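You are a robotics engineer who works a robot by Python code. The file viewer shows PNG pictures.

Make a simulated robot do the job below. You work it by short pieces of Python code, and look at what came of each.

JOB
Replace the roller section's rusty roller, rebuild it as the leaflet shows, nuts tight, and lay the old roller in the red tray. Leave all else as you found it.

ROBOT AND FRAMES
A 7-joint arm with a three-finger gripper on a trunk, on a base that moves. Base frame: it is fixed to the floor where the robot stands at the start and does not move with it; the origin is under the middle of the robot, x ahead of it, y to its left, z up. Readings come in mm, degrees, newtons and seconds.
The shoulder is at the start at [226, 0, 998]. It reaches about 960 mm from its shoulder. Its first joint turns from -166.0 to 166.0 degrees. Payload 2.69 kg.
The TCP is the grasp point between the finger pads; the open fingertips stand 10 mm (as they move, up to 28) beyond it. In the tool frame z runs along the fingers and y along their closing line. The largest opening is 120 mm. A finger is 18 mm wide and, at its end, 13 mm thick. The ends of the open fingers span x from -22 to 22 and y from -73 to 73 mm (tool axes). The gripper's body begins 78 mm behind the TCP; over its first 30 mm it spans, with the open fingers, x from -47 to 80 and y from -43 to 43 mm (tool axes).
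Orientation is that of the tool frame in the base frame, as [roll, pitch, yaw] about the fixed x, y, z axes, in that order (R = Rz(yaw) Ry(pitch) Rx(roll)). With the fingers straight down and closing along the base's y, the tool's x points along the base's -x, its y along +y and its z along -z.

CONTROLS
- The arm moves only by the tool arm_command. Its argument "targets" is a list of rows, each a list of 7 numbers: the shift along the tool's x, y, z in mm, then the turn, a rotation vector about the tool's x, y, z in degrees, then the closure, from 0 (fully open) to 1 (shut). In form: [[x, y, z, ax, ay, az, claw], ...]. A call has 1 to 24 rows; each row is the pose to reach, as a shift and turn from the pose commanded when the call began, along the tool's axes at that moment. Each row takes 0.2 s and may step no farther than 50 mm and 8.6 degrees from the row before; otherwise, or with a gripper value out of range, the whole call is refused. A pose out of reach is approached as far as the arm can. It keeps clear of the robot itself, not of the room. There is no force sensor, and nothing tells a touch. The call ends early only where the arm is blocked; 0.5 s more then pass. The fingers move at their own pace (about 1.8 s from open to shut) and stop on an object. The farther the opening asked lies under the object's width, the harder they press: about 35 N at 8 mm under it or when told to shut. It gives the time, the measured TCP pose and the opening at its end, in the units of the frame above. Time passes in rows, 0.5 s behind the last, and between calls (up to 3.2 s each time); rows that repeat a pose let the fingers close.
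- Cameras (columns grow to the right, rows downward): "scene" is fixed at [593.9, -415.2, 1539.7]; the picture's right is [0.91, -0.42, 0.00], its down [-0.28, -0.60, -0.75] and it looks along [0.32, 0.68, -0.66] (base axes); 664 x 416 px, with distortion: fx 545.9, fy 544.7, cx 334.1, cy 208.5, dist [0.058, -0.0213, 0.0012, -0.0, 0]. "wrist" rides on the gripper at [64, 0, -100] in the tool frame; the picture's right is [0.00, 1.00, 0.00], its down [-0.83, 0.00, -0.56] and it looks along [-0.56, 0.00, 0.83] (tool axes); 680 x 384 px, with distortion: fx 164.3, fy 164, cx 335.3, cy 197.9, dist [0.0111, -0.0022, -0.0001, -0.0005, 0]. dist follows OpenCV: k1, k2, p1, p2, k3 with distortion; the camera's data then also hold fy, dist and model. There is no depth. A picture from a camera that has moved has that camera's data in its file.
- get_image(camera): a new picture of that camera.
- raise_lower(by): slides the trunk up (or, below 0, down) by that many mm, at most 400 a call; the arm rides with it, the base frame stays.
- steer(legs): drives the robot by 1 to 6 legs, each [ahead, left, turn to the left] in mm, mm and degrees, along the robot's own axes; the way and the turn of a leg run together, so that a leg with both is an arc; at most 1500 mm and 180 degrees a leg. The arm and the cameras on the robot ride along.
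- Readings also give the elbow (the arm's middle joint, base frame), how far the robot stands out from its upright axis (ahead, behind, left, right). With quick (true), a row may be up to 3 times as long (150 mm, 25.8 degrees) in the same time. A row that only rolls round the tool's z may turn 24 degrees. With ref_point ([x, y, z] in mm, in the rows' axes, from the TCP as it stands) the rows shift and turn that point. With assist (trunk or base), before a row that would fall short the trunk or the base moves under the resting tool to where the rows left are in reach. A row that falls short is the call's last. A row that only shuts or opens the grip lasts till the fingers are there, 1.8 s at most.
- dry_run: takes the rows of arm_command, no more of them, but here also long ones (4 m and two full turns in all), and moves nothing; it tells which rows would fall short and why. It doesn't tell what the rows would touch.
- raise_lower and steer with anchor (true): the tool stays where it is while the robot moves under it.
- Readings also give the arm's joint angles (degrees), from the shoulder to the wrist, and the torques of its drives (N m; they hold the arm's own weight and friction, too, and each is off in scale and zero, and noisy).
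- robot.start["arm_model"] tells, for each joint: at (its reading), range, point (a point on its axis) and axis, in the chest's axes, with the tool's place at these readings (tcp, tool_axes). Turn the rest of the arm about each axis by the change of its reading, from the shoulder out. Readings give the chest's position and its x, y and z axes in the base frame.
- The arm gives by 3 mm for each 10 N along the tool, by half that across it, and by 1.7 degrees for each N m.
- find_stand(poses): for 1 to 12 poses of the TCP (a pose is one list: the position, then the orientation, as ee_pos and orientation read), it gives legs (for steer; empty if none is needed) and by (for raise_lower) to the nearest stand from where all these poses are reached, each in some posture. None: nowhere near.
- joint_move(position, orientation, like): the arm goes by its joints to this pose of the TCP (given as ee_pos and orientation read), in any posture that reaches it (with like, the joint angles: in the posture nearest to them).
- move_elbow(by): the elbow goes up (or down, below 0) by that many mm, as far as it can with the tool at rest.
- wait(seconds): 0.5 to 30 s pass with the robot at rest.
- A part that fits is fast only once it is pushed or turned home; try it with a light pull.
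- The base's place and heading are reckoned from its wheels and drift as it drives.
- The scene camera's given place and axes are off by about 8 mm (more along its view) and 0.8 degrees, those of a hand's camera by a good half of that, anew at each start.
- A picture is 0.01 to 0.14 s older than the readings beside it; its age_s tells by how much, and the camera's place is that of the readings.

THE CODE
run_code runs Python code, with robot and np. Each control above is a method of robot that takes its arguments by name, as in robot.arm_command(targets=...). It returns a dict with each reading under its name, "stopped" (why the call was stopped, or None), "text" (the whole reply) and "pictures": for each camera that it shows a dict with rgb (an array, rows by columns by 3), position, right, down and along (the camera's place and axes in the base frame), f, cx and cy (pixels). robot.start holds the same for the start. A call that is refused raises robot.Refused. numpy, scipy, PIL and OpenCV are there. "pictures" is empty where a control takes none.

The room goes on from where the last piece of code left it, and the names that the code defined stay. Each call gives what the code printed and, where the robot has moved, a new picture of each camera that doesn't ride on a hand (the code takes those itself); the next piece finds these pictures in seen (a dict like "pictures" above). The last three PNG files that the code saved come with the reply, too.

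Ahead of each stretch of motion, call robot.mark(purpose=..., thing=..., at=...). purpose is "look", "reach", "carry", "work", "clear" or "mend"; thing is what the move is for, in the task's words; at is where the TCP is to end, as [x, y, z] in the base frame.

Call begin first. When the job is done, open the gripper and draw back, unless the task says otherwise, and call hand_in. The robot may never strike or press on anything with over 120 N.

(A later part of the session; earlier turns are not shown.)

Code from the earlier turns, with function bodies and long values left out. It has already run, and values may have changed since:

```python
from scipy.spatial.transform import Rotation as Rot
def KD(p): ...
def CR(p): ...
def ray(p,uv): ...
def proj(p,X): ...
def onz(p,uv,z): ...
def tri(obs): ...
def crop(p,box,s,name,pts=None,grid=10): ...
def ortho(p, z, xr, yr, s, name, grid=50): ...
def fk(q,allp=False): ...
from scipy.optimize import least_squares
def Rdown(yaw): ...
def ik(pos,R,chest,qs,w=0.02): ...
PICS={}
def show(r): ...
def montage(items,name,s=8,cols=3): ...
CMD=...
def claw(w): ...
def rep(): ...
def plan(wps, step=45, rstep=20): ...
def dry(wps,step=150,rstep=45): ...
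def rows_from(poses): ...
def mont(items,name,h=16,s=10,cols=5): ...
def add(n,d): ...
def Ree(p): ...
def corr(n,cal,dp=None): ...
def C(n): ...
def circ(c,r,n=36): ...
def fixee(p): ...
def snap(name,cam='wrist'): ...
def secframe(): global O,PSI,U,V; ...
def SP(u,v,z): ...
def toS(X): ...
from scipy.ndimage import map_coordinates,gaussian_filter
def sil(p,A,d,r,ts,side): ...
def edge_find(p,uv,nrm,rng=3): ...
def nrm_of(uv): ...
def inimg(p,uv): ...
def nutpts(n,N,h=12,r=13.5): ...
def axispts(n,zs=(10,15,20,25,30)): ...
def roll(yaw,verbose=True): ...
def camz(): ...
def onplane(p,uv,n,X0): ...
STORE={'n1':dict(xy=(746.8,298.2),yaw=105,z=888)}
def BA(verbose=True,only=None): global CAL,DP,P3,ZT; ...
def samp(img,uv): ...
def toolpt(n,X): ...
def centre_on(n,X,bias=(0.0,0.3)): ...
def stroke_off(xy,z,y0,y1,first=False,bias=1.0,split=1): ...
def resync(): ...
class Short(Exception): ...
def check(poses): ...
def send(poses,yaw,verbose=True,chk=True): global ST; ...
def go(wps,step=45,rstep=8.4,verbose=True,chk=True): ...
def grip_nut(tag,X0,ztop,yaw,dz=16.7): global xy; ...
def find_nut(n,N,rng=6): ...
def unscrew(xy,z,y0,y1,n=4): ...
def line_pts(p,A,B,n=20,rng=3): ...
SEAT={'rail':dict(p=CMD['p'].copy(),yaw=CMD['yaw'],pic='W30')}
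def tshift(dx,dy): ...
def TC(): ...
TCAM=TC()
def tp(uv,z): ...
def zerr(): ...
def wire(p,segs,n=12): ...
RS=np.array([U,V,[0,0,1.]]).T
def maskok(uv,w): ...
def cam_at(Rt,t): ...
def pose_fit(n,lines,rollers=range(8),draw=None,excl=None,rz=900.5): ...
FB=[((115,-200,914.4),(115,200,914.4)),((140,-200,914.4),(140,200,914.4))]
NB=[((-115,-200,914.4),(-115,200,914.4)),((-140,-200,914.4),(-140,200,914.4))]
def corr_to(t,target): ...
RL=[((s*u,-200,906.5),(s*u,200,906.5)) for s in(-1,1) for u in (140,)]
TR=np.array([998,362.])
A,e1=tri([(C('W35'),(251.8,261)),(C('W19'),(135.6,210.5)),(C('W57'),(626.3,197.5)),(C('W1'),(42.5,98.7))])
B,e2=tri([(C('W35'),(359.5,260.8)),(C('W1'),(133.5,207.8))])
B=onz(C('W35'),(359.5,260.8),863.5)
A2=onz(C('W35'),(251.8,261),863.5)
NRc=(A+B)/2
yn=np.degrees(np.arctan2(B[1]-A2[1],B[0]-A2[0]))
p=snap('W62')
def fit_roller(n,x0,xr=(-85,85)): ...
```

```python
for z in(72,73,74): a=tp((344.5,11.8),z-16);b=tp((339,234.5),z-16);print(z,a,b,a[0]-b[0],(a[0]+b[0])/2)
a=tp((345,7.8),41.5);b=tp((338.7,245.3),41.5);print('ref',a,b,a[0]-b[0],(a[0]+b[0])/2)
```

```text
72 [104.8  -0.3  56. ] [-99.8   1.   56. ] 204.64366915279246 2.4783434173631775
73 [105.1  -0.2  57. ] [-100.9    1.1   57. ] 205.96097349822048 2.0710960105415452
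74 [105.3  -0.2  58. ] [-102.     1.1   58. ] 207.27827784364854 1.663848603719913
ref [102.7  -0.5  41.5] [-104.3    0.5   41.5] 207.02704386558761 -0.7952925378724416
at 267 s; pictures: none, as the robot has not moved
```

```python
xy=tshift(1.7,0.8);zg=CMD['p'][2]-52.8
go([((*xy,zg+18),CMD['yaw']+.1,claw(44),18),((*xy,zg),None,None,9),(None,None,1.0)])
robot.mark(purpose='carry',thing='new roller',at=SP(0,-27.5,921.7).tolist())
go([((*xy,zg+50),None,None,17)])
p=snap('W63');xr=fit_roller('W63',[0,21,0,0],(-85,70))
mont([('W60',(338,255)),('W63',(338,255))],'a.png',h=25,s=12,cols=2);crop(p,(0,0,680,384),2,'b.png',grid=50)
```

```text
t 269.3 ee [913.4, -445.5, 883.2] [179.9, 0.1, -1.0] w 31.4 | err [ 1.7 -0.4  1. ] [-0.1, 0.1, -0.09] 
   q [89.0, 99.8, -83.7, 79.2, -81.6, 98.0, -8.2] tq [-0.44, 22.35, 11.05, -0.71, 0.09, 0.08, 0.09] elb [564.7, -354.3, 1063.0] ch 998.2
t 270.4 ee [911.3, -447.3, 932.4] [180.0, 0.2, -1.0] w 31.4 | err [-0.4 -2.2  0.2] [0.0, 0.2, -0.09] 
   q [88.2, 103.6, -81.1, 75.9, -78.8, 101.8, -9.5] tq [-0.18, 23.42, 11.29, -0.78, -0.04, 0.04, 0.1] elb [572.2, -347.0, 1087.6] ch 998.2
W63 cam-ee minus cmd [-1.2 -2.   0.1] read minus cmd [-0.4 -2.2  0.2] [179.91, 0.03, -1.02]
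W63 y,z,yaw,pitch [0.05, 20.64, 0.23, -0.19] 33 0.1
at 270 s; pictures: scene, a.png, b.png
```

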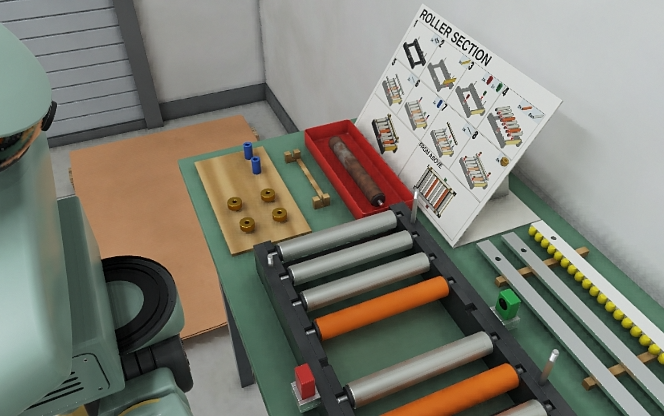

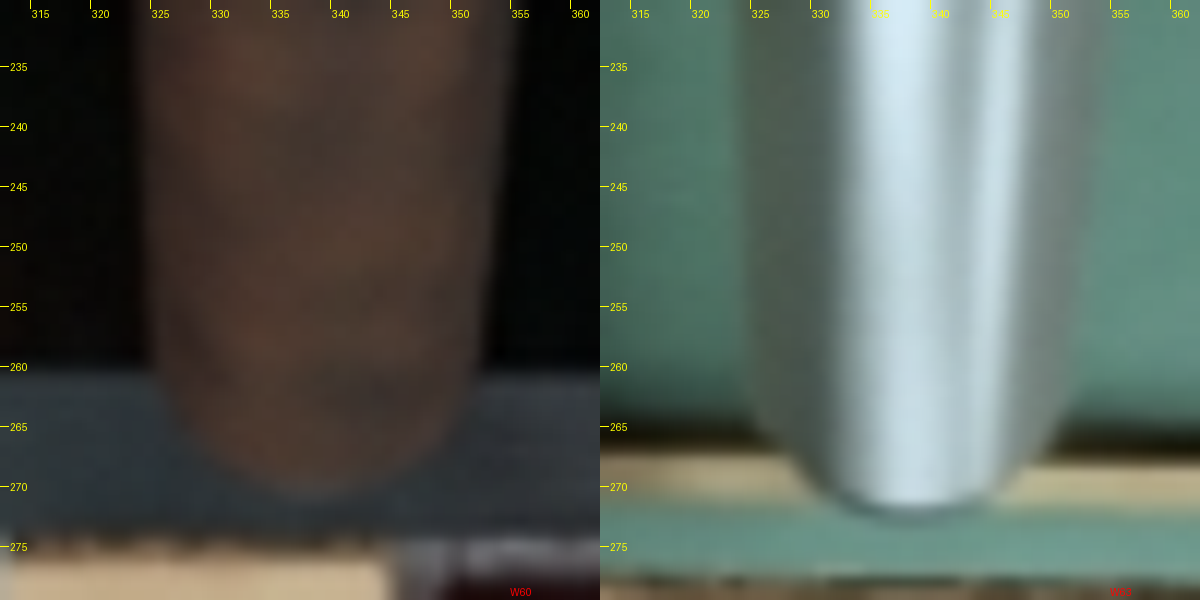

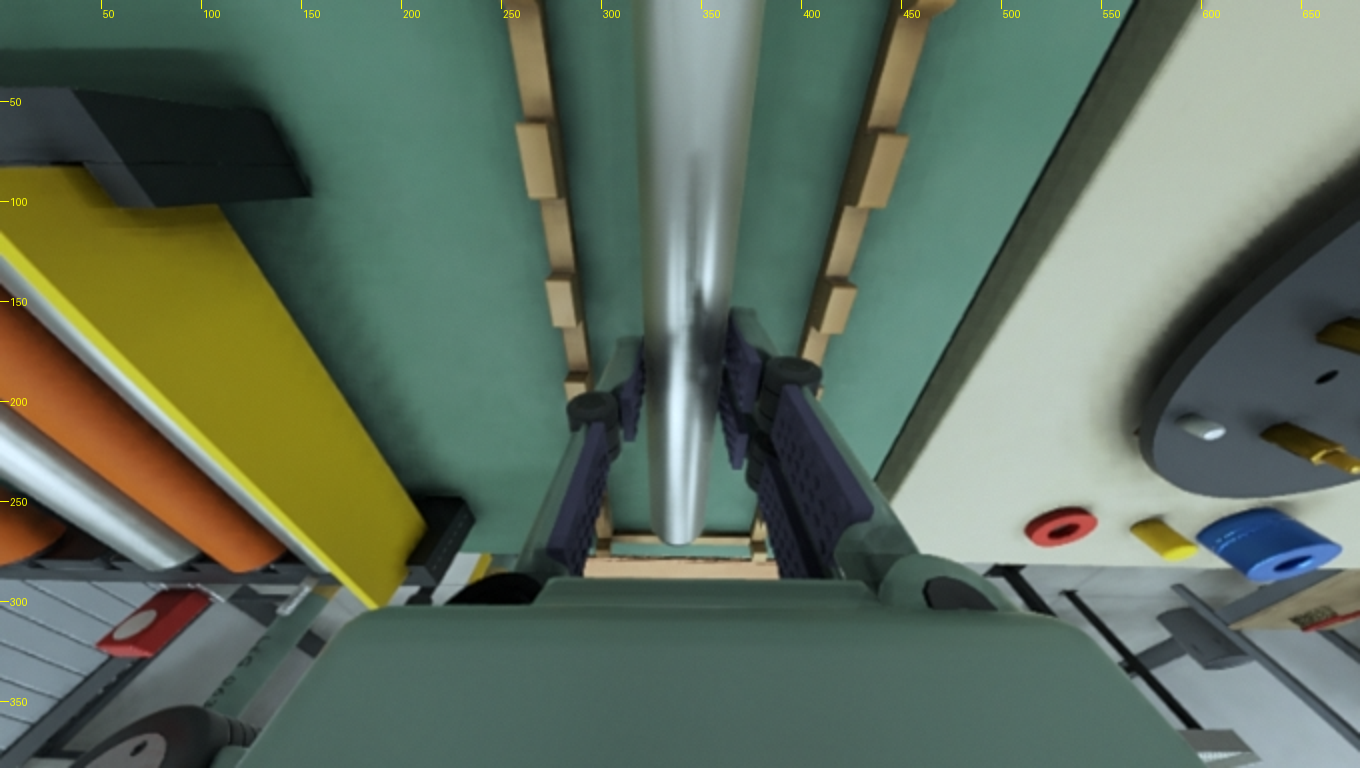

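```python
print(tp((338.6,271.4),4.7),tp((338.6,270.3),4.7))
S=SEAT['roller'];GRo=S['p']+RS@np.array([1.4,0.4,0])
go([((905,-430,1000),None,None,35),((890,-330,1030),None,None),((868,-130,1030),PSI+.2,None),(GRo+[0,-15,75],None,None),(GRo+[0,0,36],None,None,20)])
p=snap('W64')
cen=lambda uv:abs(uv[:,0]-342)<38-uv[:,1]*.08
R,t=pose_fit('W64',RL,rollers=[0,1,2,3,5,6,7],excl=cen,draw='a.png')
```

```text
[-103.2   -0.1    4.7] [-101.1   -0.1    4.7]
t 273.8 ee [862.0, -44.4, 957.3] [179.9, 0.2, -1.5] w 31.4 | err [-1.2  2.3 -0.4] [-0.09, 0.2, -0.07] 
   q [77.7, 112.2, -66.4, 125.9, -58.3, 94.8, 55.3] tq [0.18, 13.69, 10.13, -4.58, 0.13, 0.15, 0.14] elb [626.6, -314.9, 1143.9] ch 997.8
W64 cam-ee minus cmd [-1.7  1.9 -1.3] read minus cmd [-1.2  2.3 -0.4] [179.9, 0.25, -1.59]
W64 tool in section [-1.71, -26.6, 957.73] rpy [-0.04, 0.14, 0.14] n 160 med 0.08 dx [-0.05, -0.53, 1.35, 0.06, -0.11, 0.1]
at 274 s; pictures: scene, a.png
```

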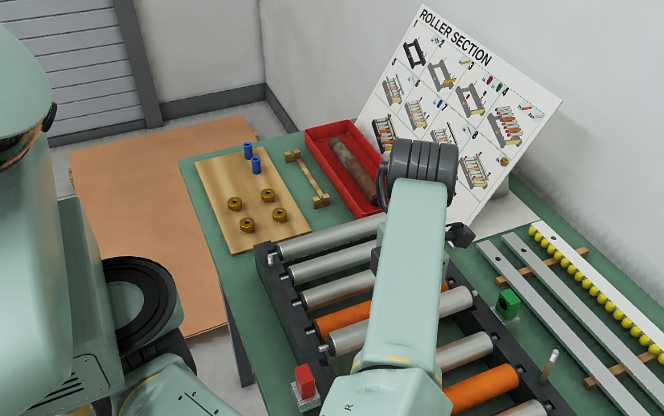

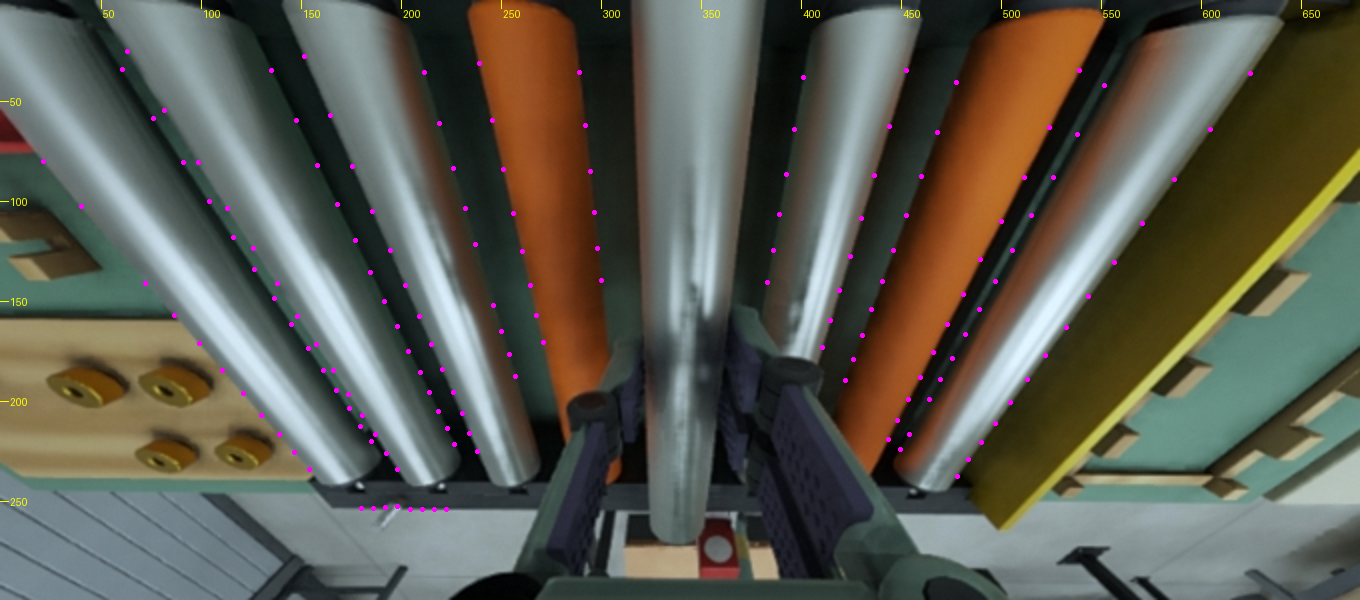

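```python
G=corr_to(t,(1.1,-27.6,946))
go([(G,CMD['yaw']-.12,None,6)])
p=snap('W65');R,t=pose_fit('W65',RL,rollers=[0,1,2,3,5,6,7],excl=cen)
s=snap('S65','scene')
crop(s,(290,270,500,400),7,'a.png')
crop(p,(250,200,430,290),8,'b.png')
```

```text
t 275.0 ee [865.8, -47.9, 947.6] [179.9, 0.2, -1.5] w 31.4 | err [-0.2 -0.1  1.6] [-0.09, 0.2, 0.05] 
   q [77.4, 111.5, -68.1, 126.1, -59.8, 93.9, 55.1] tq [-0.04, 14.07, 10.09, -3.66, 0.02, 0.07, 0.16] elb [627.5, -319.0, 1143.3] ch 997.8
W65 cam-ee minus cmd [0.5 1.  0.4] read minus cmd [-0.2 -0.1  1.6] [179.77, 0.18, -1.56]
W65 tool in section [2.68, -28.23, 946.49] rpy [-0.06, 0.12, 0.14] n 157 med 0.07 dx [-0.72, -0.34, 0.08, 0.17, -0.07, 0.08]
at 275 s; pictures: scene, a.png, b.png
```

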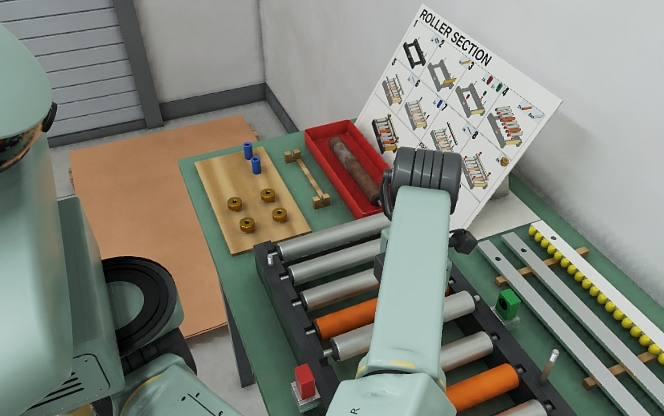

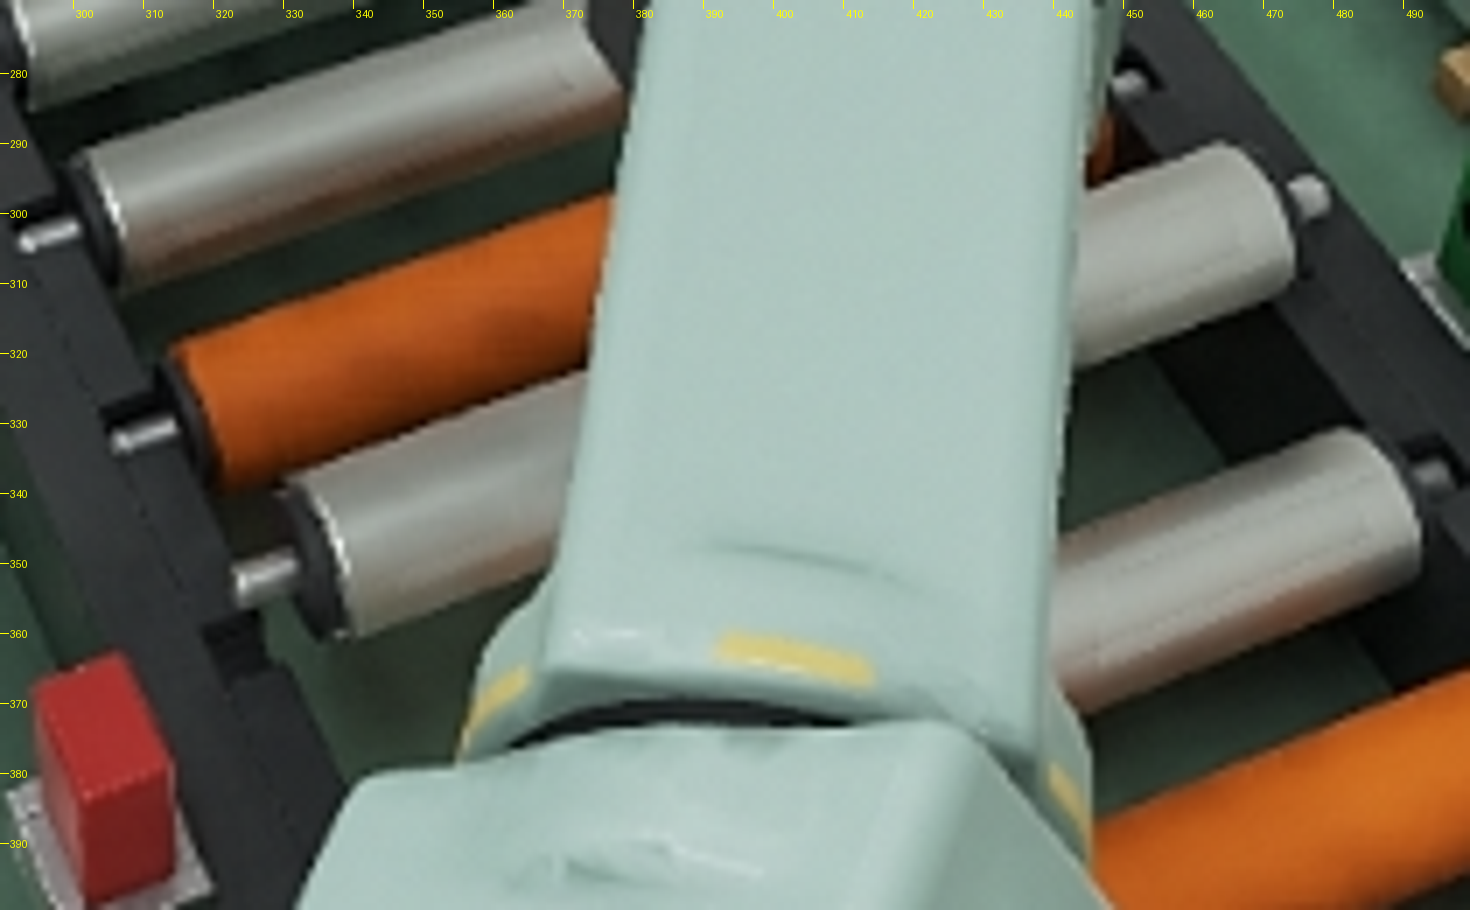

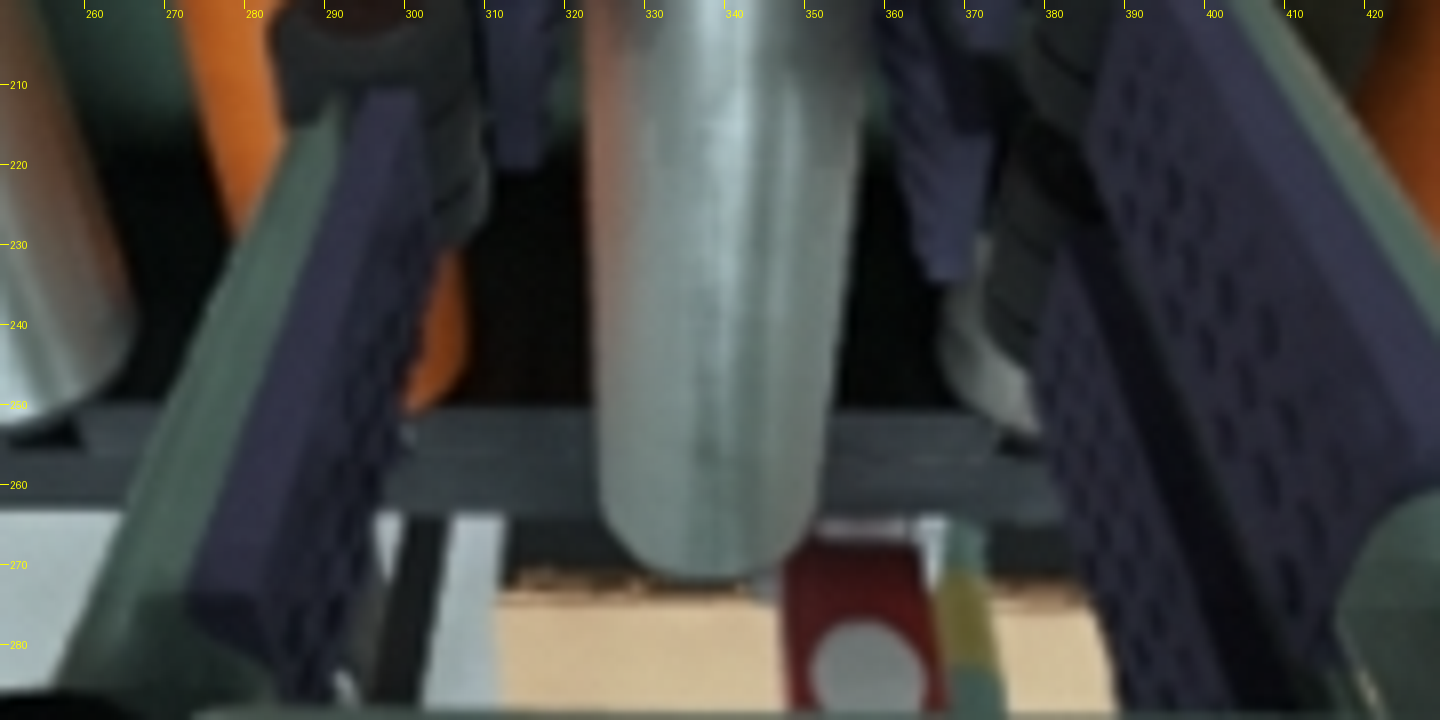

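```python
c=C('S0')
for nm,uv,v0 in(('new near',(323.2,353.5),-28),('k3 near',(305.6,332.6),27.5),('k2 near',(292.5,304),82.5),('new far',(478.3,296.8),-28),('k3 far',(452.3,281),27.5)):
    z=925.8 if 'new' in nm else 900.5;print(nm,toS(onz(c,uv,z)))
print('slot',[toS(onz(c,uv,906.5)) for uv in((318.5,359),(322,367.5),(326,356.5),(329.5,364.5))])
```

```text
new near [-117.3  -27.8  925.8]
k3 near [-120.9   29.2  900.5]
k2 near [-120.5   84.2  900.5]
new far [124.  -28.4 925.8]
k3 far [121.3  28.8 900.5]
slot [array([-121.6,  -21.2,  906.5]), array([-122.2,  -34.9,  906.5]), array([-110.9,  -21.6,  906.5]), array([-111.4,  -34.7,  906.5])]
at 275 s; pictures: none, as the robot has not moved
```

```python
G=CMD['p']+RS@np.array([-2.4,0.5,0]);G[2]=942
go([(G,None,None,4),([*G[:2],933],None,None,4.5)]);print(zerr())
s=snap('S66','scene');p=snap('W66');R,t=pose_fit('W66',RL,rollers=[0,1,2,3,5,6,7],excl=cen)
mont([('S66',(326,356)),('S66',(474,305))],'a.png',h=22,s=14,cols=2)
```

```text
t 276.2 ee [863.9, -45.2, 932.5] [179.9, 0.2, -1.5] w 31.4 | err [ 0.3  2.  -0.5] [-0.09, 0.2, 0.05] 
   q [77.6, 110.8, -69.5, 127.7, -61.1, 92.7, 55.7] tq [0.4, 14.37, 10.19, -3.85, 0.09, 0.09, 0.1] elb [631.3, -320.5, 1138.7] ch 997.8
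-0.8473623525494531
W66 cam-ee minus cmd [-0.8  2.1 -1.2] read minus cmd [ 0.3  2.  -0.5] [179.81, 0.27, -1.59]
W66 tool in section [0.02, -27.78, 933.14] rpy [-0.11, 0.13, 0.08] n 154 med 0.09 dx [0.41, -1.39, 1.33, 0.08, -0.14, 0.05]
at 276 s; pictures: scene, a.png
```

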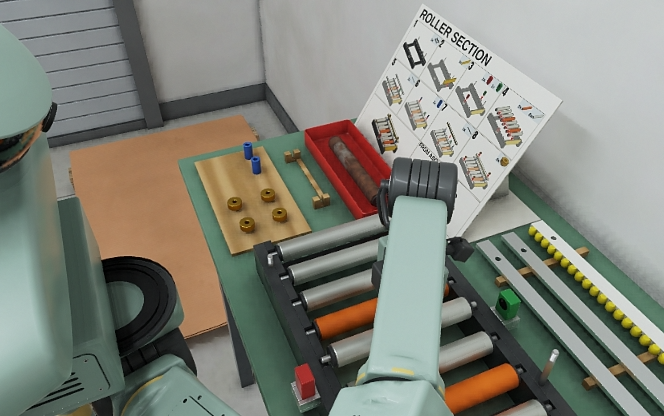

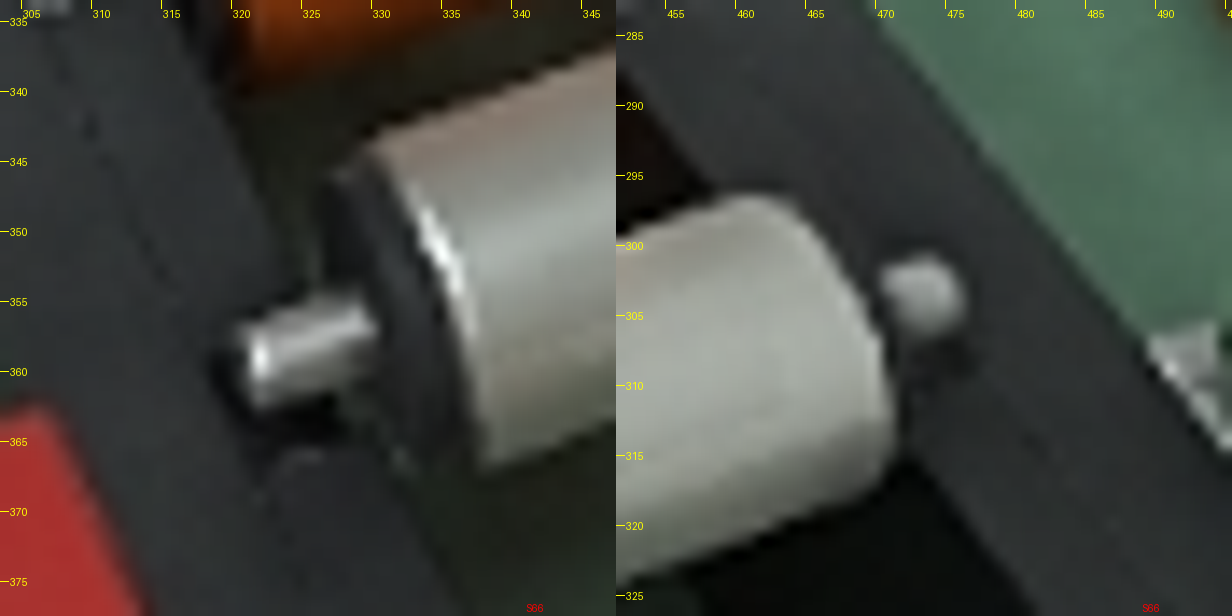

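```python
robot.mark(purpose='work',thing='new roller',at=[G[0],G[1],921])
go([([*G[:2],926],None,None,3.5)]);e=zerr();print(e);assert e<2
go([([*G[:2],917.5],None,None,3)]);print(zerr())
s=snap('S67','scene');p=snap('W67');R,t=pose_fit('W67',RL,rollers=[0,1,2,3,5,6,7],excl=cen);fit_roller('W67',[0,21,0,0],(-85,70))
crop(s,(290,270,500,400),7,'a.png')
```

```text
t 276.9 ee [863.3, -47.5, 927.5] [180.0, 0.2, -1.4] w 31.4 | err [-0.3 -0.3  1.5] [0.01, 0.2, 0.15] 
   q [77.7, 110.4, -70.4, 128.3, -62.0, 92.0, 55.7] tq [0.63, 13.79, 10.18, -3.44, -0.09, 0.23, 0.11] elb [631.7, -322.7, 1133.4] ch 997.8
0.46325295756946616
t 277.7 ee [863.5, -45.1, 921.1] [180.0, 0.1, -1.5] w 31.4 | err [-0.1  2.1  3.6] [0.0, 0.1, 0.05] 
   q [77.5, 110.1, -71.1, 128.8, -62.7, 91.4, 56.1] tq [0.67, 12.92, 6.7, -3.11, -0.15, 0.59, -0.01] elb [632.0, -319.3, 1132.5] ch 998.1
3.5572308495247853
W67 cam-ee minus cmd [0.1 0.7 3.5] read minus cmd [-0.1  2.1  3.6] [179.81, 0.1, -1.55]
W67 tool in section [0.75, -27.3, 920.51] rpy [-0.02, -0.02, 0.09] n 141 med 0.07 dx [0.21, 0.42, -0.5, 0.17, -0.12, 0.01]
W67 y,z,yaw,pitch [-0.06, 18.88, 0.19, 0.52] 37 0.1
at 278 s; pictures: scene, a.png
```

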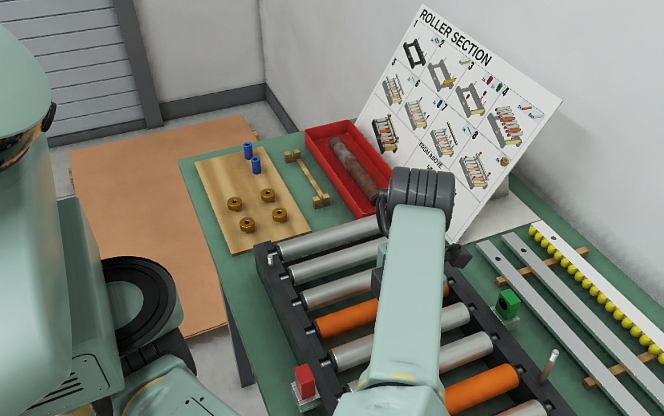

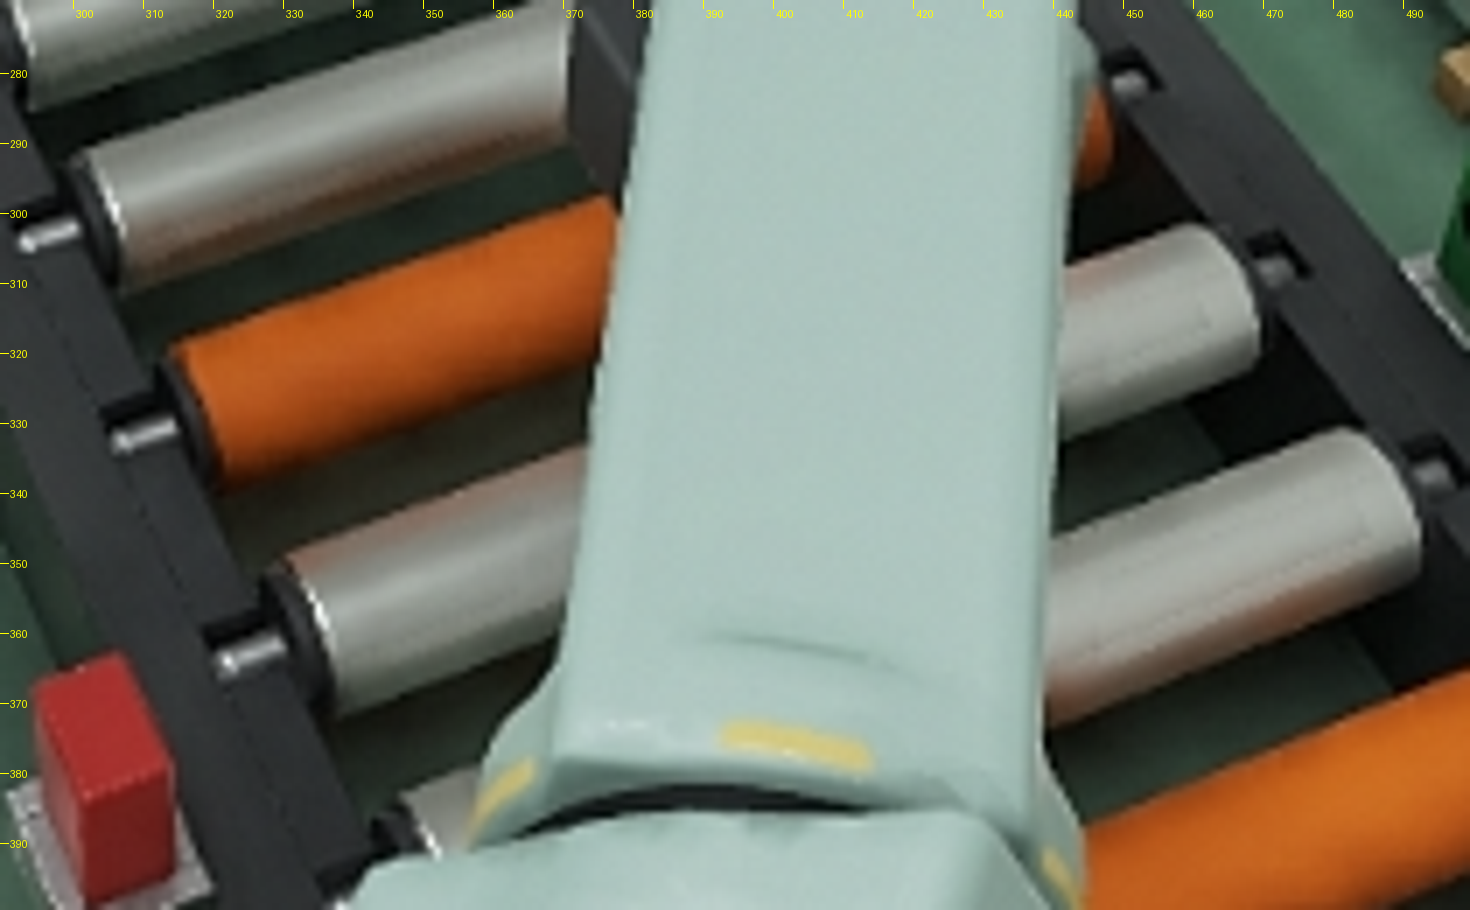

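```python
robot.mark(purpose='clear',thing='new roller',at=[G[0],G[1],960])
go([([*G[:2],920.5],None,None),(None,None,claw(40)),([*G[:2],962],None,None,14)],verbose=False)
S=STORE['nbar']
robot.mark(purpose='reach',thing='near keeper bar',at=S['p'].tolist())
go([((950,-78,1005),-35,None),((1070,-112,990),-80,claw(35)),(S['p']+[0,0,45],S['yaw'],None,30),(S['p']+[0,0,18],None,None,15)])
p=snap('W68');crop(p,(0,0,680,384),2,'a.png',grid=50)
```

```text
t 282.9 ee [1100.8, -126.4, 908.7] [-180.0, -0.3, -91.7] w 35.1 | err [ 1.8 -0.4 -0.6] [-0.3, 0.01, -0.07] 
   q [52.4, 108.9, -91.0, 77.9, -71.5, 93.0, 117.1] tq [-0.23, 22.62, 10.84, -1.74, 0.06, 0.05, 0.16] elb [759.6, -250.1, 1114.9] ch 999.3
W68 cam-ee minus cmd [ 1.1 -2.  -1.3] read minus cmd [ 1.8 -0.4 -0.6] [-179.98, -0.13, -91.8]
at 283 s; pictures: scene, a.png
```

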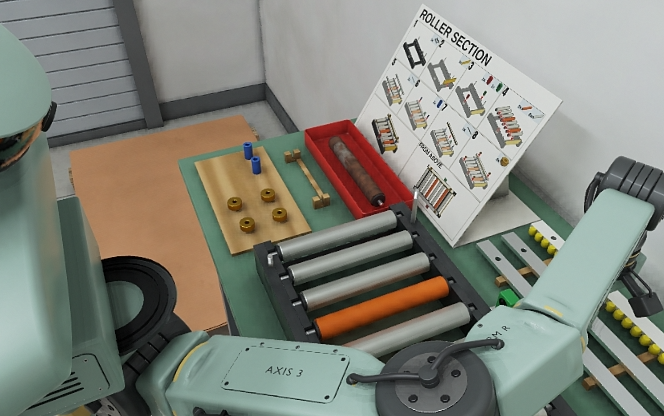

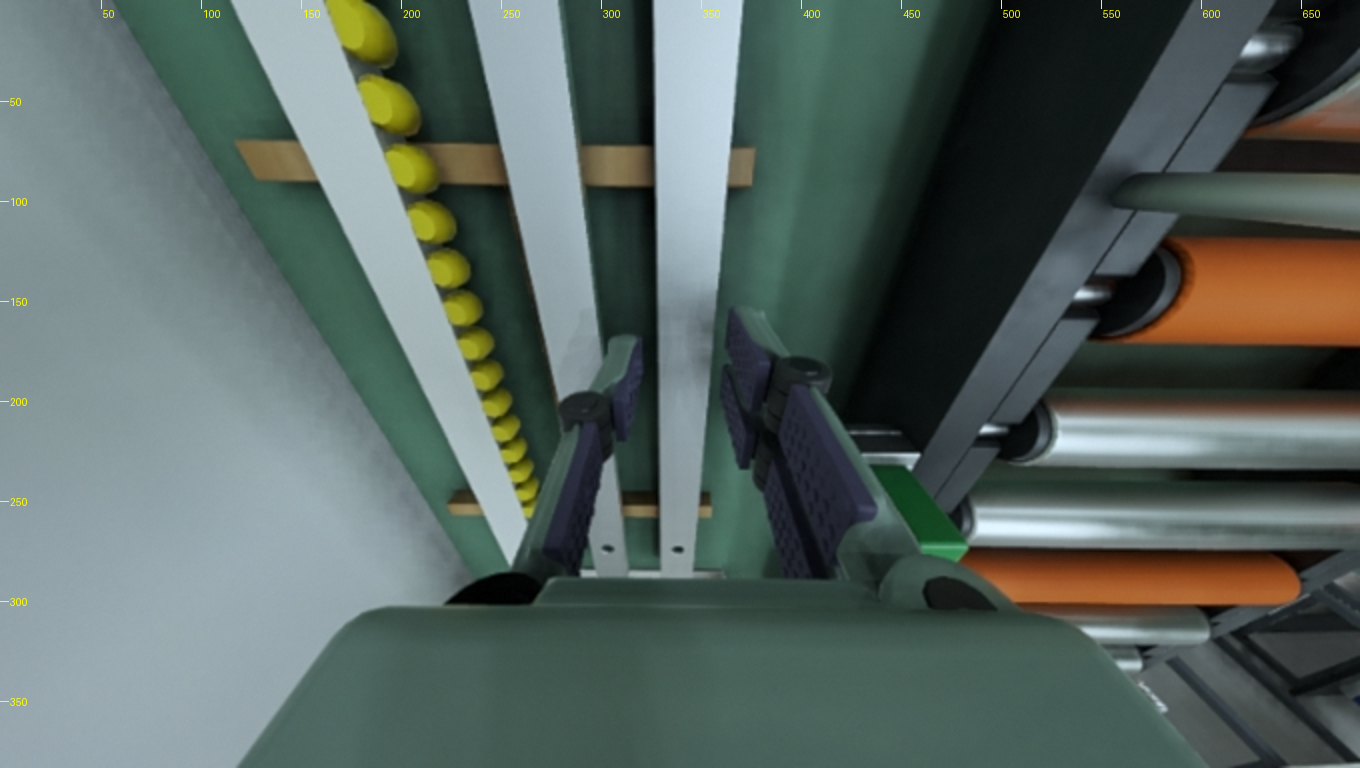

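```python
def fit_bar(n,z0,y0=0,w=25,xr=(-150,85),fixz=1.0):
    p=PICS[n];c=dict(TCAM);c['rgb']=p['rgb'];x=np.array([y0,z0,0,0.])
    def ln(x,sd):
        d=np.array([1,np.tan(np.radians(x[2])),np.tan(np.radians(x[3]))]);return np.array([0,x[0]+sd*w/2,x[1]]),d/np.linalg.norm(d)
    for it in range(3):
        Q=[];SD=[]
        for sd in(-1,1):
            A,d=ln(x,sd);uv=proj(c,A+np.outer(np.linspace(*xr,48),d));nr=nrm_of(uv);m=inimg(p,uv)&(uv[:,1]<284)
            if p['width']<w+6 or w!=25: m&=~((uv[:,1]>150)&(uv[:,1]<215))
            q,g=edge_find(c,uv[m],nr[m],[3.5,2,1.5][it]);Q+=list(q[g>8]);SD+=[sd]*int((g>8).sum())
        rt=ray(c,np.array(Q));SD=np.array(SD)
        def res(x):
            o=[]
            for sd in(-1,1):
                A,d=ln(x,sd);nn=np.cross(rt[SD==sd],d);nn/=np.linalg.norm(nn,axis=1)[:,None];o.append(nn@(A-c['position']))
            return np.concatenate(o)
        x=least_squares(lambda y:np.r_[res(y)/.25,(y[1]-z0)/fixz,y[3]/.3],x,loss='cauchy').x
    print(n,'bar y,z,yaw,pitch',np.round(x,2).tolist(),len(Q),round(np.median(abs(res(x))),2));return x
def hole_uv(n,c0):
    g=PICS[n]['rgb'].astype(float).mean(2);u,v=int(round(c0[0])),int(round(c0[1]));W=g[v-3:v+4,u-6:u+7];bg=np.percentile(W,75);w=np.clip(bg-W-.15*(bg-W.min()),0,None)
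    return np.array([(w.sum(0)@np.arange(u-6,u+7))/w.sum(),(w.sum(1)@np.arange(v-3,v+4))/w.sum()])
def lk(ref,new,zfun,roi,x0=None):
    # pose of the new tool frame in the reference tool frame
    A=gaussian_filter(PICS[ref]['rgb'].astype(float),(.8,.8,0));B=gaussian_filter(PICS[new]['rgb'].astype(float),(.8,.8,0))
    gy,gx=np.gradient(A.mean(2));G=np.hypot(gx,gy);vv,uu=np.nonzero(G>4);uv=np.c_[uu,vv].astype(float)
    m=maskok(uv,max(PICS[ref]['width'],PICS[new]['width']))&roi(uv)&(uv[:,1]>6);uv=uv[m][::2];vv=vv[m][::2];uu=uu[m][::2]
    X=onz(TCAM,uv,zfun(uv));I=A[vv,uu];gw=1/np.sqrt(G[vv,uu]**2+36)
    def f(x):
        R=Rot.from_rotvec(np.radians(x[3:6])).as_matrix();q=proj(TCAM,(X-x[:3])@R)
        J=np.stack([samp(B[...,k],q) for k in range(3)],1);return np.r_[((J*x[6:9]+x[9]-I)*gw[:,None]).ravel()/.3,x[3:6]/.1]
    x=np.r_[np.zeros(6) if x0 is None else x0,1,1,1,0]
    s=least_squares(f,x,loss='cauchy',x_scale=[1,1,1,.3,.3,.3,.05,.05,.05,5],diff_step=None)
    print('lk',ref,'->',new,np.round(s.x[:6],2).tolist(),len(uv),'med',round(np.median(abs(s.fun))*.3,2));return s.x[:6]
for n in('W53','W54','W55','W56'): fit_bar(n,23);print(hole_uv(n,(337.5,285)))
b=fit_bar('W68',40)
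xy=tshift(0,b[0]);go([((*xy,891.5),None,None,9)])
p=snap('W69');b=fit_bar('W69',23);print(hole_uv('W69',(337.5,285)))
rack_roi=lambda uv:(uv[:,0]>70+uv[:,1]*.55)&(uv[:,0]<385)
x=lk('W55','W69',lambda uv:np.full(len(uv),25.),rack_roi);lk('W55','W56',lambda uv:np.full(len(uv),25.),rack_roi)
```

```text
W53 bar y,z,yaw,pitch [-0.29, 21.92, 0.01, 0.05] 70 0.1
[335.7 284.9]
W54 bar y,z,yaw,pitch [-0.14, 22.0, -0.03, 0.14] 70 0.11
[335.4 284.6]
W55 bar y,z,yaw,pitch [-0.13, 21.88, -0.02, 0.1] 70 0.11
[337.6 284.8]
W56 bar y,z,yaw,pitch [-0.17, 20.51, -0.03, 0.06] 96 0.1
[337.6 285.7]
W68 bar y,z,yaw,pitch [1.31, 38.21, 0.06, 0.91] 96 0.1
t 283.6 ee [1100.2, -127.0, 892.2] [-179.8, -0.1, -91.6] w 35.1 | err [ 2.5 -1.   0.7] [-0.11, -0.2, 0.03] 
   q [52.8, 107.8, -91.9, 79.5, -72.3, 91.5, 117.8] tq [0.48, 22.43, 11.14, -1.9, 0.04, 0.11, 0.11] elb [761.0, -254.5, 1107.8] ch 999.3
W69 cam-ee minus cmd [ 0.6 -1.6  0.2] read minus cmd [ 2.5 -1.   0.7] [179.99, -0.17, -91.71]
W69 bar y,z,yaw,pitch [-0.11, 21.8, 0.04, 0.13] 96 0.11
[337.4 285.2]
lk W55 -> W69 [0.58, -0.05, -0.08, -0.05, 0.12, -0.08] 6117 med 0.11
lk W55 -> W56 [0.06, 0.05, 1.11, 0.02, 0.01, 0.01] 6124 med 0.1
at 284 s; pictures: scene
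```

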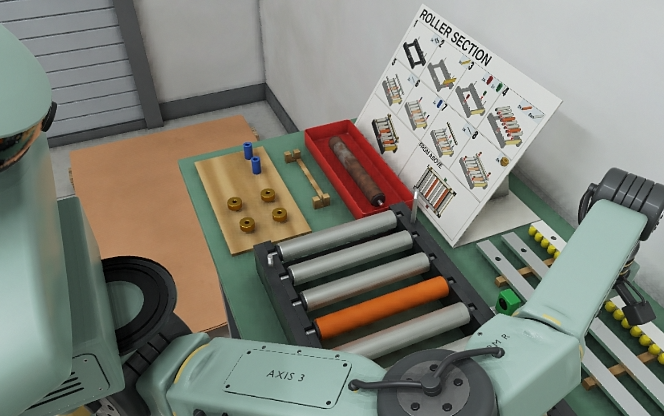

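```python
go([(None,None,1.0)])
p=snap('W70');fit_bar('W70',23);INH=lk('W55','W70',lambda uv:np.full(len(uv),25.),rack_roi);print(hole_uv('W70',(337.5,285)))
S=SEAT['nbar'];G=S['p'].copy()
robot.mark(purpose='carry',thing='near keeper bar',at=G.tolist())
go([((*xy,920),None,None,14),((1095,-126,965),None,None),((1060,-126,1018),None,None),((1000,-112,1030),None,None),((790,-30,1025),None,None),(G+[0,0,55],S['yaw'],None,30),(G+[0,0,30],None,None,13)])
p=snap('W71');fit_bar('W71',23);print(hole_uv('W71',(337.5,285)))
crop(p,(0,0,680,384),2,'a.png',grid=50)
```

```text
t 284.5 ee [1100.2, -127.1, 892.4] [-179.8, -0.1, -91.6] w 25.2 | err [ 2.5 -1.1  0.9] [-0.11, -0.2, 0.03] 
   q [52.9, 107.8, -91.9, 79.5, -72.3, 91.4, 117.8] tq [0.19, 21.97, 10.68, -1.87, 0.05, 0.09, 0.13] elb [763.3, -255.2, 1105.9] ch 999.3
W70 cam-ee minus cmd [ 0.5 -1.6  0.4] read minus cmd [ 2.5 -1.1  0.9] [-179.98, -0.18, -91.71]
W70 bar y,z,yaw,pitch [-0.12, 22.34, 0.04, 0.1] 70 0.11
lk W55 -> W70 [0.62, -0.01, -0.31, -0.02, 0.14, -0.07] 5808 med 0.1
[337.4 285.1]
t 288.9 ee [738.7, -14.9, 966.6] [179.9, 0.1, -91.8] w 25.2 | err [ 0.6  0.  -0.5] [0.1, 0.1, -0.17] 
   q [85.2, 108.5, -48.7, 143.2, -45.8, 96.9, 159.2] tq [0.53, 11.5, 7.26, -5.74, 0.08, 0.2, 0.11] elb [580.0, -332.7, 1133.5] ch 999.3
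W71 cam-ee minus cmd [0.  0.5 0.7] read minus cmd [ 0.6  0.  -0.5] [179.94, 0.0, -91.67]
W71 bar y,z,yaw,pitch [-0.06, 22.82, -0.05, -0.06] 70 0.12
[337.6 285.1]
at 289 s; pictures: scene, a.png
```

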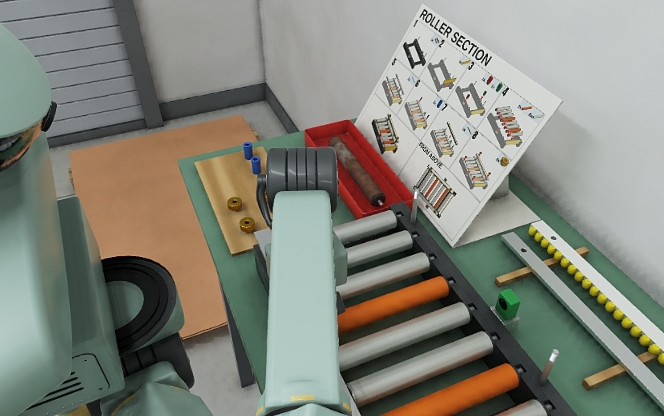

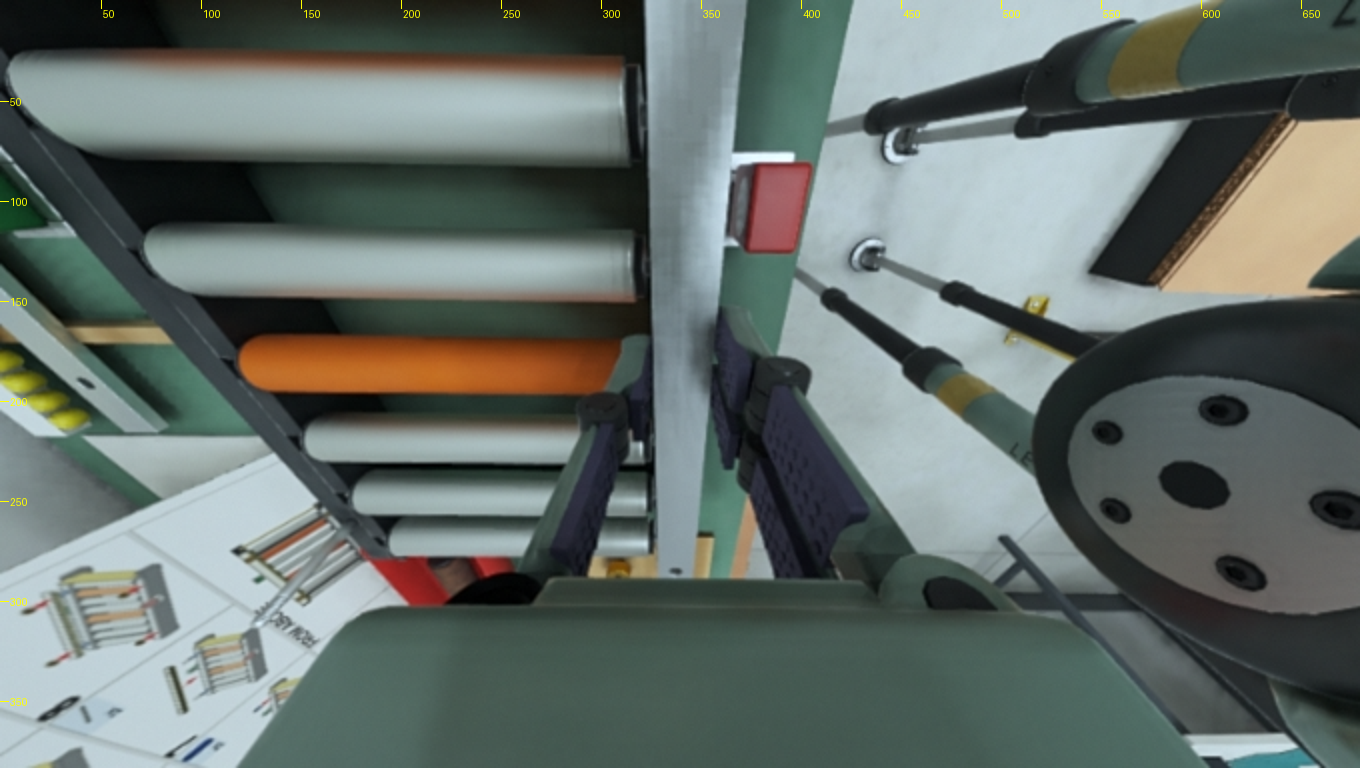

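```python
def arc(k,u,th): return np.array([u,(3.5-k)*55+16*np.sin(np.radians(th)),900.5+16*np.cos(np.radians(th))])
def end_meas(n,R,t,k,s,excl=None):
    p=PICS[n];c=cam_at(R,t);c['rgb']=p['rgb'];X=np.array([arc(k,s*103.5,th) for th in np.linspace(-30,30,7)]);uv=proj(c,X)
    if (uv[:,0]<-5000).any(): return None
    m=maskok(uv,p['width'])
    if m.sum()<5: return None
    q,g=edge_find(c,uv[m],nrm_of(uv)[m],2.0);us=[]
    for qq,gg,x in zip(q,g,X[m]):
        if gg>7:
            us_=np.linspace(-4,4,81);P=proj(c,x+np.outer(us_,[1,0,0]));us.append(x[0]+us_[np.linalg.norm(P-qq,axis=1).argmin()])
    return np.median(us) if len(us)>3 else None
ENDS={}
for n,L in(('W51',NB),('W52',NB),('W53',NB),('W44',FB+NB),('W45',FB+NB),('W46',FB+NB),('W35',FB+NB),('W40',FB+NB)):
    R,t=pose_fit(n,L);o={}
    for k in range(8):
        for s in(-1,1):
            e=end_meas(n,R,t,k,s)
            if e is not None: o[(k,s)]=round(e,1);ENDS.setdefault((k,s),[]).append((n,e))
    print('   ',o)
R,t=pose_fit('W71',[],excl=cen)
print({(k,s):end_meas('W71',R,t,k,s) for k in range(8) for s in(-1,1)})
```

```text
W51 tool in section [-128.69, -0.0, 960.92] rpy [0.12, -0.1, -90.04] n 165 med 0.13 dx [-1.34, -1.14, -0.42, -0.04, -0.11, 0.03]
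    {(0, 1): np.float64(103.0), (1, 1): np.float64(103.1), (2, 1): np.float64(103.1), (3, 1): np.float64(103.1), (4, -1): np.float64(-103.1), (4, 1): np.float64(104.0), (5, -1): np.float64(-103.5)}
W52 tool in section [-127.99, -0.29, 937.59] rpy [0.09, -0.03, -90.02] n 140 med 0.11 dx [-1.15, -0.23, 0.36, 0.03, -0.14, 0.04]
    {(1, 1): np.float64(103.5), (2, 1): np.float64(103.4), (3, 1): np.float64(103.4), (4, 1): np.float64(103.2), (5, -1): np.float64(-103.3)}
W53 tool in section [-127.75, 0.28, 937.86] rpy [0.22, 0.09, -90.07] n 120 med 0.13 dx [-0.16, -0.83, 0.71, 0.04, -0.13, 0.02]
    {(1, 1): np.float64(103.6), (2, 1): np.float64(103.4), (3, 1): np.float64(103.1), (4, 1): np.float64(103.1), (5, -1): np.float64(-103.8)}
W44 tool in section [128.43, -0.82, 961.13] rpy [0.26, 0.05, 89.95] n 224 med 0.09 dx [0.28, 0.56, 1.29, 0.08, 0.13, 0.04]
    {(2, 1): np.float64(102.9), (3, -1): np.float64(-102.9), (3, 1): np.float64(103.4), (4, -1): np.float64(-103.3), (5, -1): np.float64(-102.8), (6, -1): np.float64(-103.1), (7, -1): np.float64(-102.9)}
W45 tool in section [127.59, 1.02, 936.99] rpy [0.21, 0.14, 89.94] n 183 med 0.1 dx [0.42, 0.86, 0.21, 0.01, 0.02, 0.14]
    {(2, 1): np.float64(103.0), (3, -1): np.float64(-102.9), (4, -1): np.float64(-103.4), (5, -1): np.float64(-103.0), (6, -1): np.float64(-103.2)}
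W46 tool in section [127.71, 0.1, 937.72] rpy [0.4, -0.01, 89.96] n 164 med 0.11 dx [1.88, -0.16, 0.87, -0.03, 0.03, 0.02]
    {(2, 1): np.float64(103.3), (3, -1): np.float64(-102.9), (4, -1): np.float64(-103.2), (5, -1): np.float64(-103.0), (6, -1): np.float64(-103.1)}
W35 tool in section [128.14, -164.55, 989.91] rpy [-0.18, 0.2, 89.89] n 141 med 0.11 dx [1.63, 0.85, 1.1, -0.01, -0.05, 0.11]
    {(5, -1): np.float64(-102.6), (5, 1): np.float64(102.8), (6, -1): np.float64(-103.2), (6, 1): np.float64(103.2), (7, -1): np.float64(-102.9)}
W40 tool in section [128.42, 165.9, 988.07] rpy [-0.0, 0.07, 90.04] n 206 med 0.1 dx [0.45, -0.45, -0.26, -0.04, 0.14, 0.05]
    {(0, -1): np.float64(-102.5), (0, 1): np.float64(102.8), (1, -1): np.float64(-102.4), (2, -1): np.float64(-102.4), (3, -1): np.float64(-103.1), (4, -1): np.float64(-103.3)}
W71 tool in section [-125.8, 0.62, 966.69] rpy [-0.06, 0.03, -90.03] n 94 med 0.1 dx [0.0, -0.17, -1.12, 0.02, -0.0, 0.01]
{(0, -1): None, (0, 1): np.float64(103.6), (1, -1): None, (1, 1): np.float64(103.5), (2, -1): None, (2, 1): np.float64(103.4), (3, -1): None, (3, 1): np.float64(103.2), (4, -1): np.float64(-103.7), (4, 1): np.float64(103.4), (5, -1): np.float64(-104.1), (5, 1): np.float64(103.0), (6, -1): None, (6, 1): None, (7, -1): None, (7, 1): None}
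at 289 s; pictures: none, as the robot has not moved
```

```python
EL=[]
for k in range(8):
    for s in(-1,1):
        for a,b in((-28,0),(0,28)): EL.append((arc(k,s*103.25,a),arc(k,s*103.25,b)))
R,t=pose_fit('W71',EL,excl=cen)
TG=np.array([-127.5,-0.3,962.5])
G=corr_to(t,TG);go([(G,None,None,3)])
p=snap('W72');R,t=pose_fit('W72',EL,excl=cen)
```

```text
W71 tool in section [-125.91, 0.63, 966.66] rpy [-0.06, -0.02, -90.01] n 131 med 0.1 dx [-0.11, -0.16, -1.15, -0.02, -0.0, 0.03]
t 289.6 ee [736.0, -16.2, 963.5] [-180.0, 0.1, -91.8] w 25.2 | err [-0.5 -0.4  0.6] [0.1, -0.0, -0.17] 
   q [85.7, 108.0, -48.9, 143.9, -46.2, 96.8, 159.1] tq [0.33, 11.35, 7.02, -5.12, 0.09, 0.04, 0.12] elb [577.0, -331.7, 1132.6] ch 999.3
W72 cam-ee minus cmd [ 0.6 -0.3 -0.4] read minus cmd [-0.5 -0.4  0.6] [179.9, -0.01, -91.67]
W72 tool in section [-127.06, -1.27, 962.79] rpy [-0.12, -0.05, -90.05] n 136 med 0.11 dx [-0.25, -0.32, 0.3, -0.04, 0.02, -0.01]
at 290 s; pictures: scene
```

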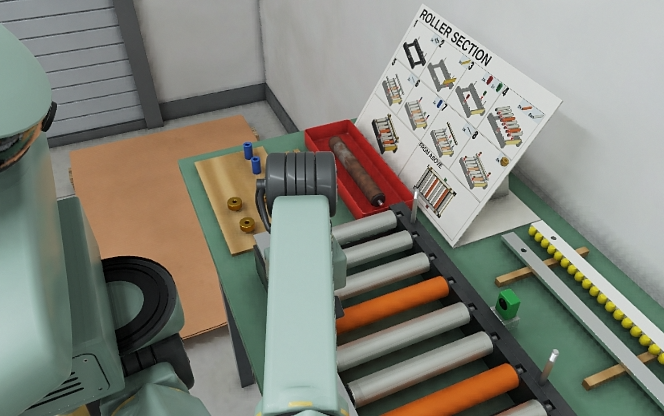

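```python
G=CMD['p']+RS@np.array([-0.4,0.7,-1.0])
go([(G,None,None),(G-[0,0,6],None,None,2)]);print(zerr())
p=snap('W73');R,t=pose_fit('W73',EL,excl=cen);fit_bar('W73',23)
mont([('W72',(338,275)),('W73',(338,275))],'a.png',h=16,s=14,cols=2)
```

```text
t 290.7 ee [736.3, -15.8, 955.6] [179.9, 0.0, -91.8] w 25.2 | err [ 0.2 -0.7 -0.3] [0.0, 0.1, -0.17] 
   q [85.8, 107.8, -49.8, 144.8, -47.0, 96.1, 159.2] tq [0.48, 11.24, 7.03, -5.46, 0.02, 0.05, 0.15] elb [578.0, -335.4, 1128.7] ch 999.3
-0.7558052050809465
W73 cam-ee minus cmd [-0.8 -1.5 -1.2] read minus cmd [ 0.2 -0.7 -0.3] [179.91, -0.12, -91.67]
W73 tool in section [-127.74, -1.2, 955.59] rpy [-0.05, -0.12, -90.03] n 132 med 0.1 dx [0.86, 0.22, 0.83, 0.0, -0.05, 0.02]
W73 bar y,z,yaw,pitch [-0.14, 22.31, 0.01, 0.21] 70 0.11
at 291 s; pictures: scene, a.png
```

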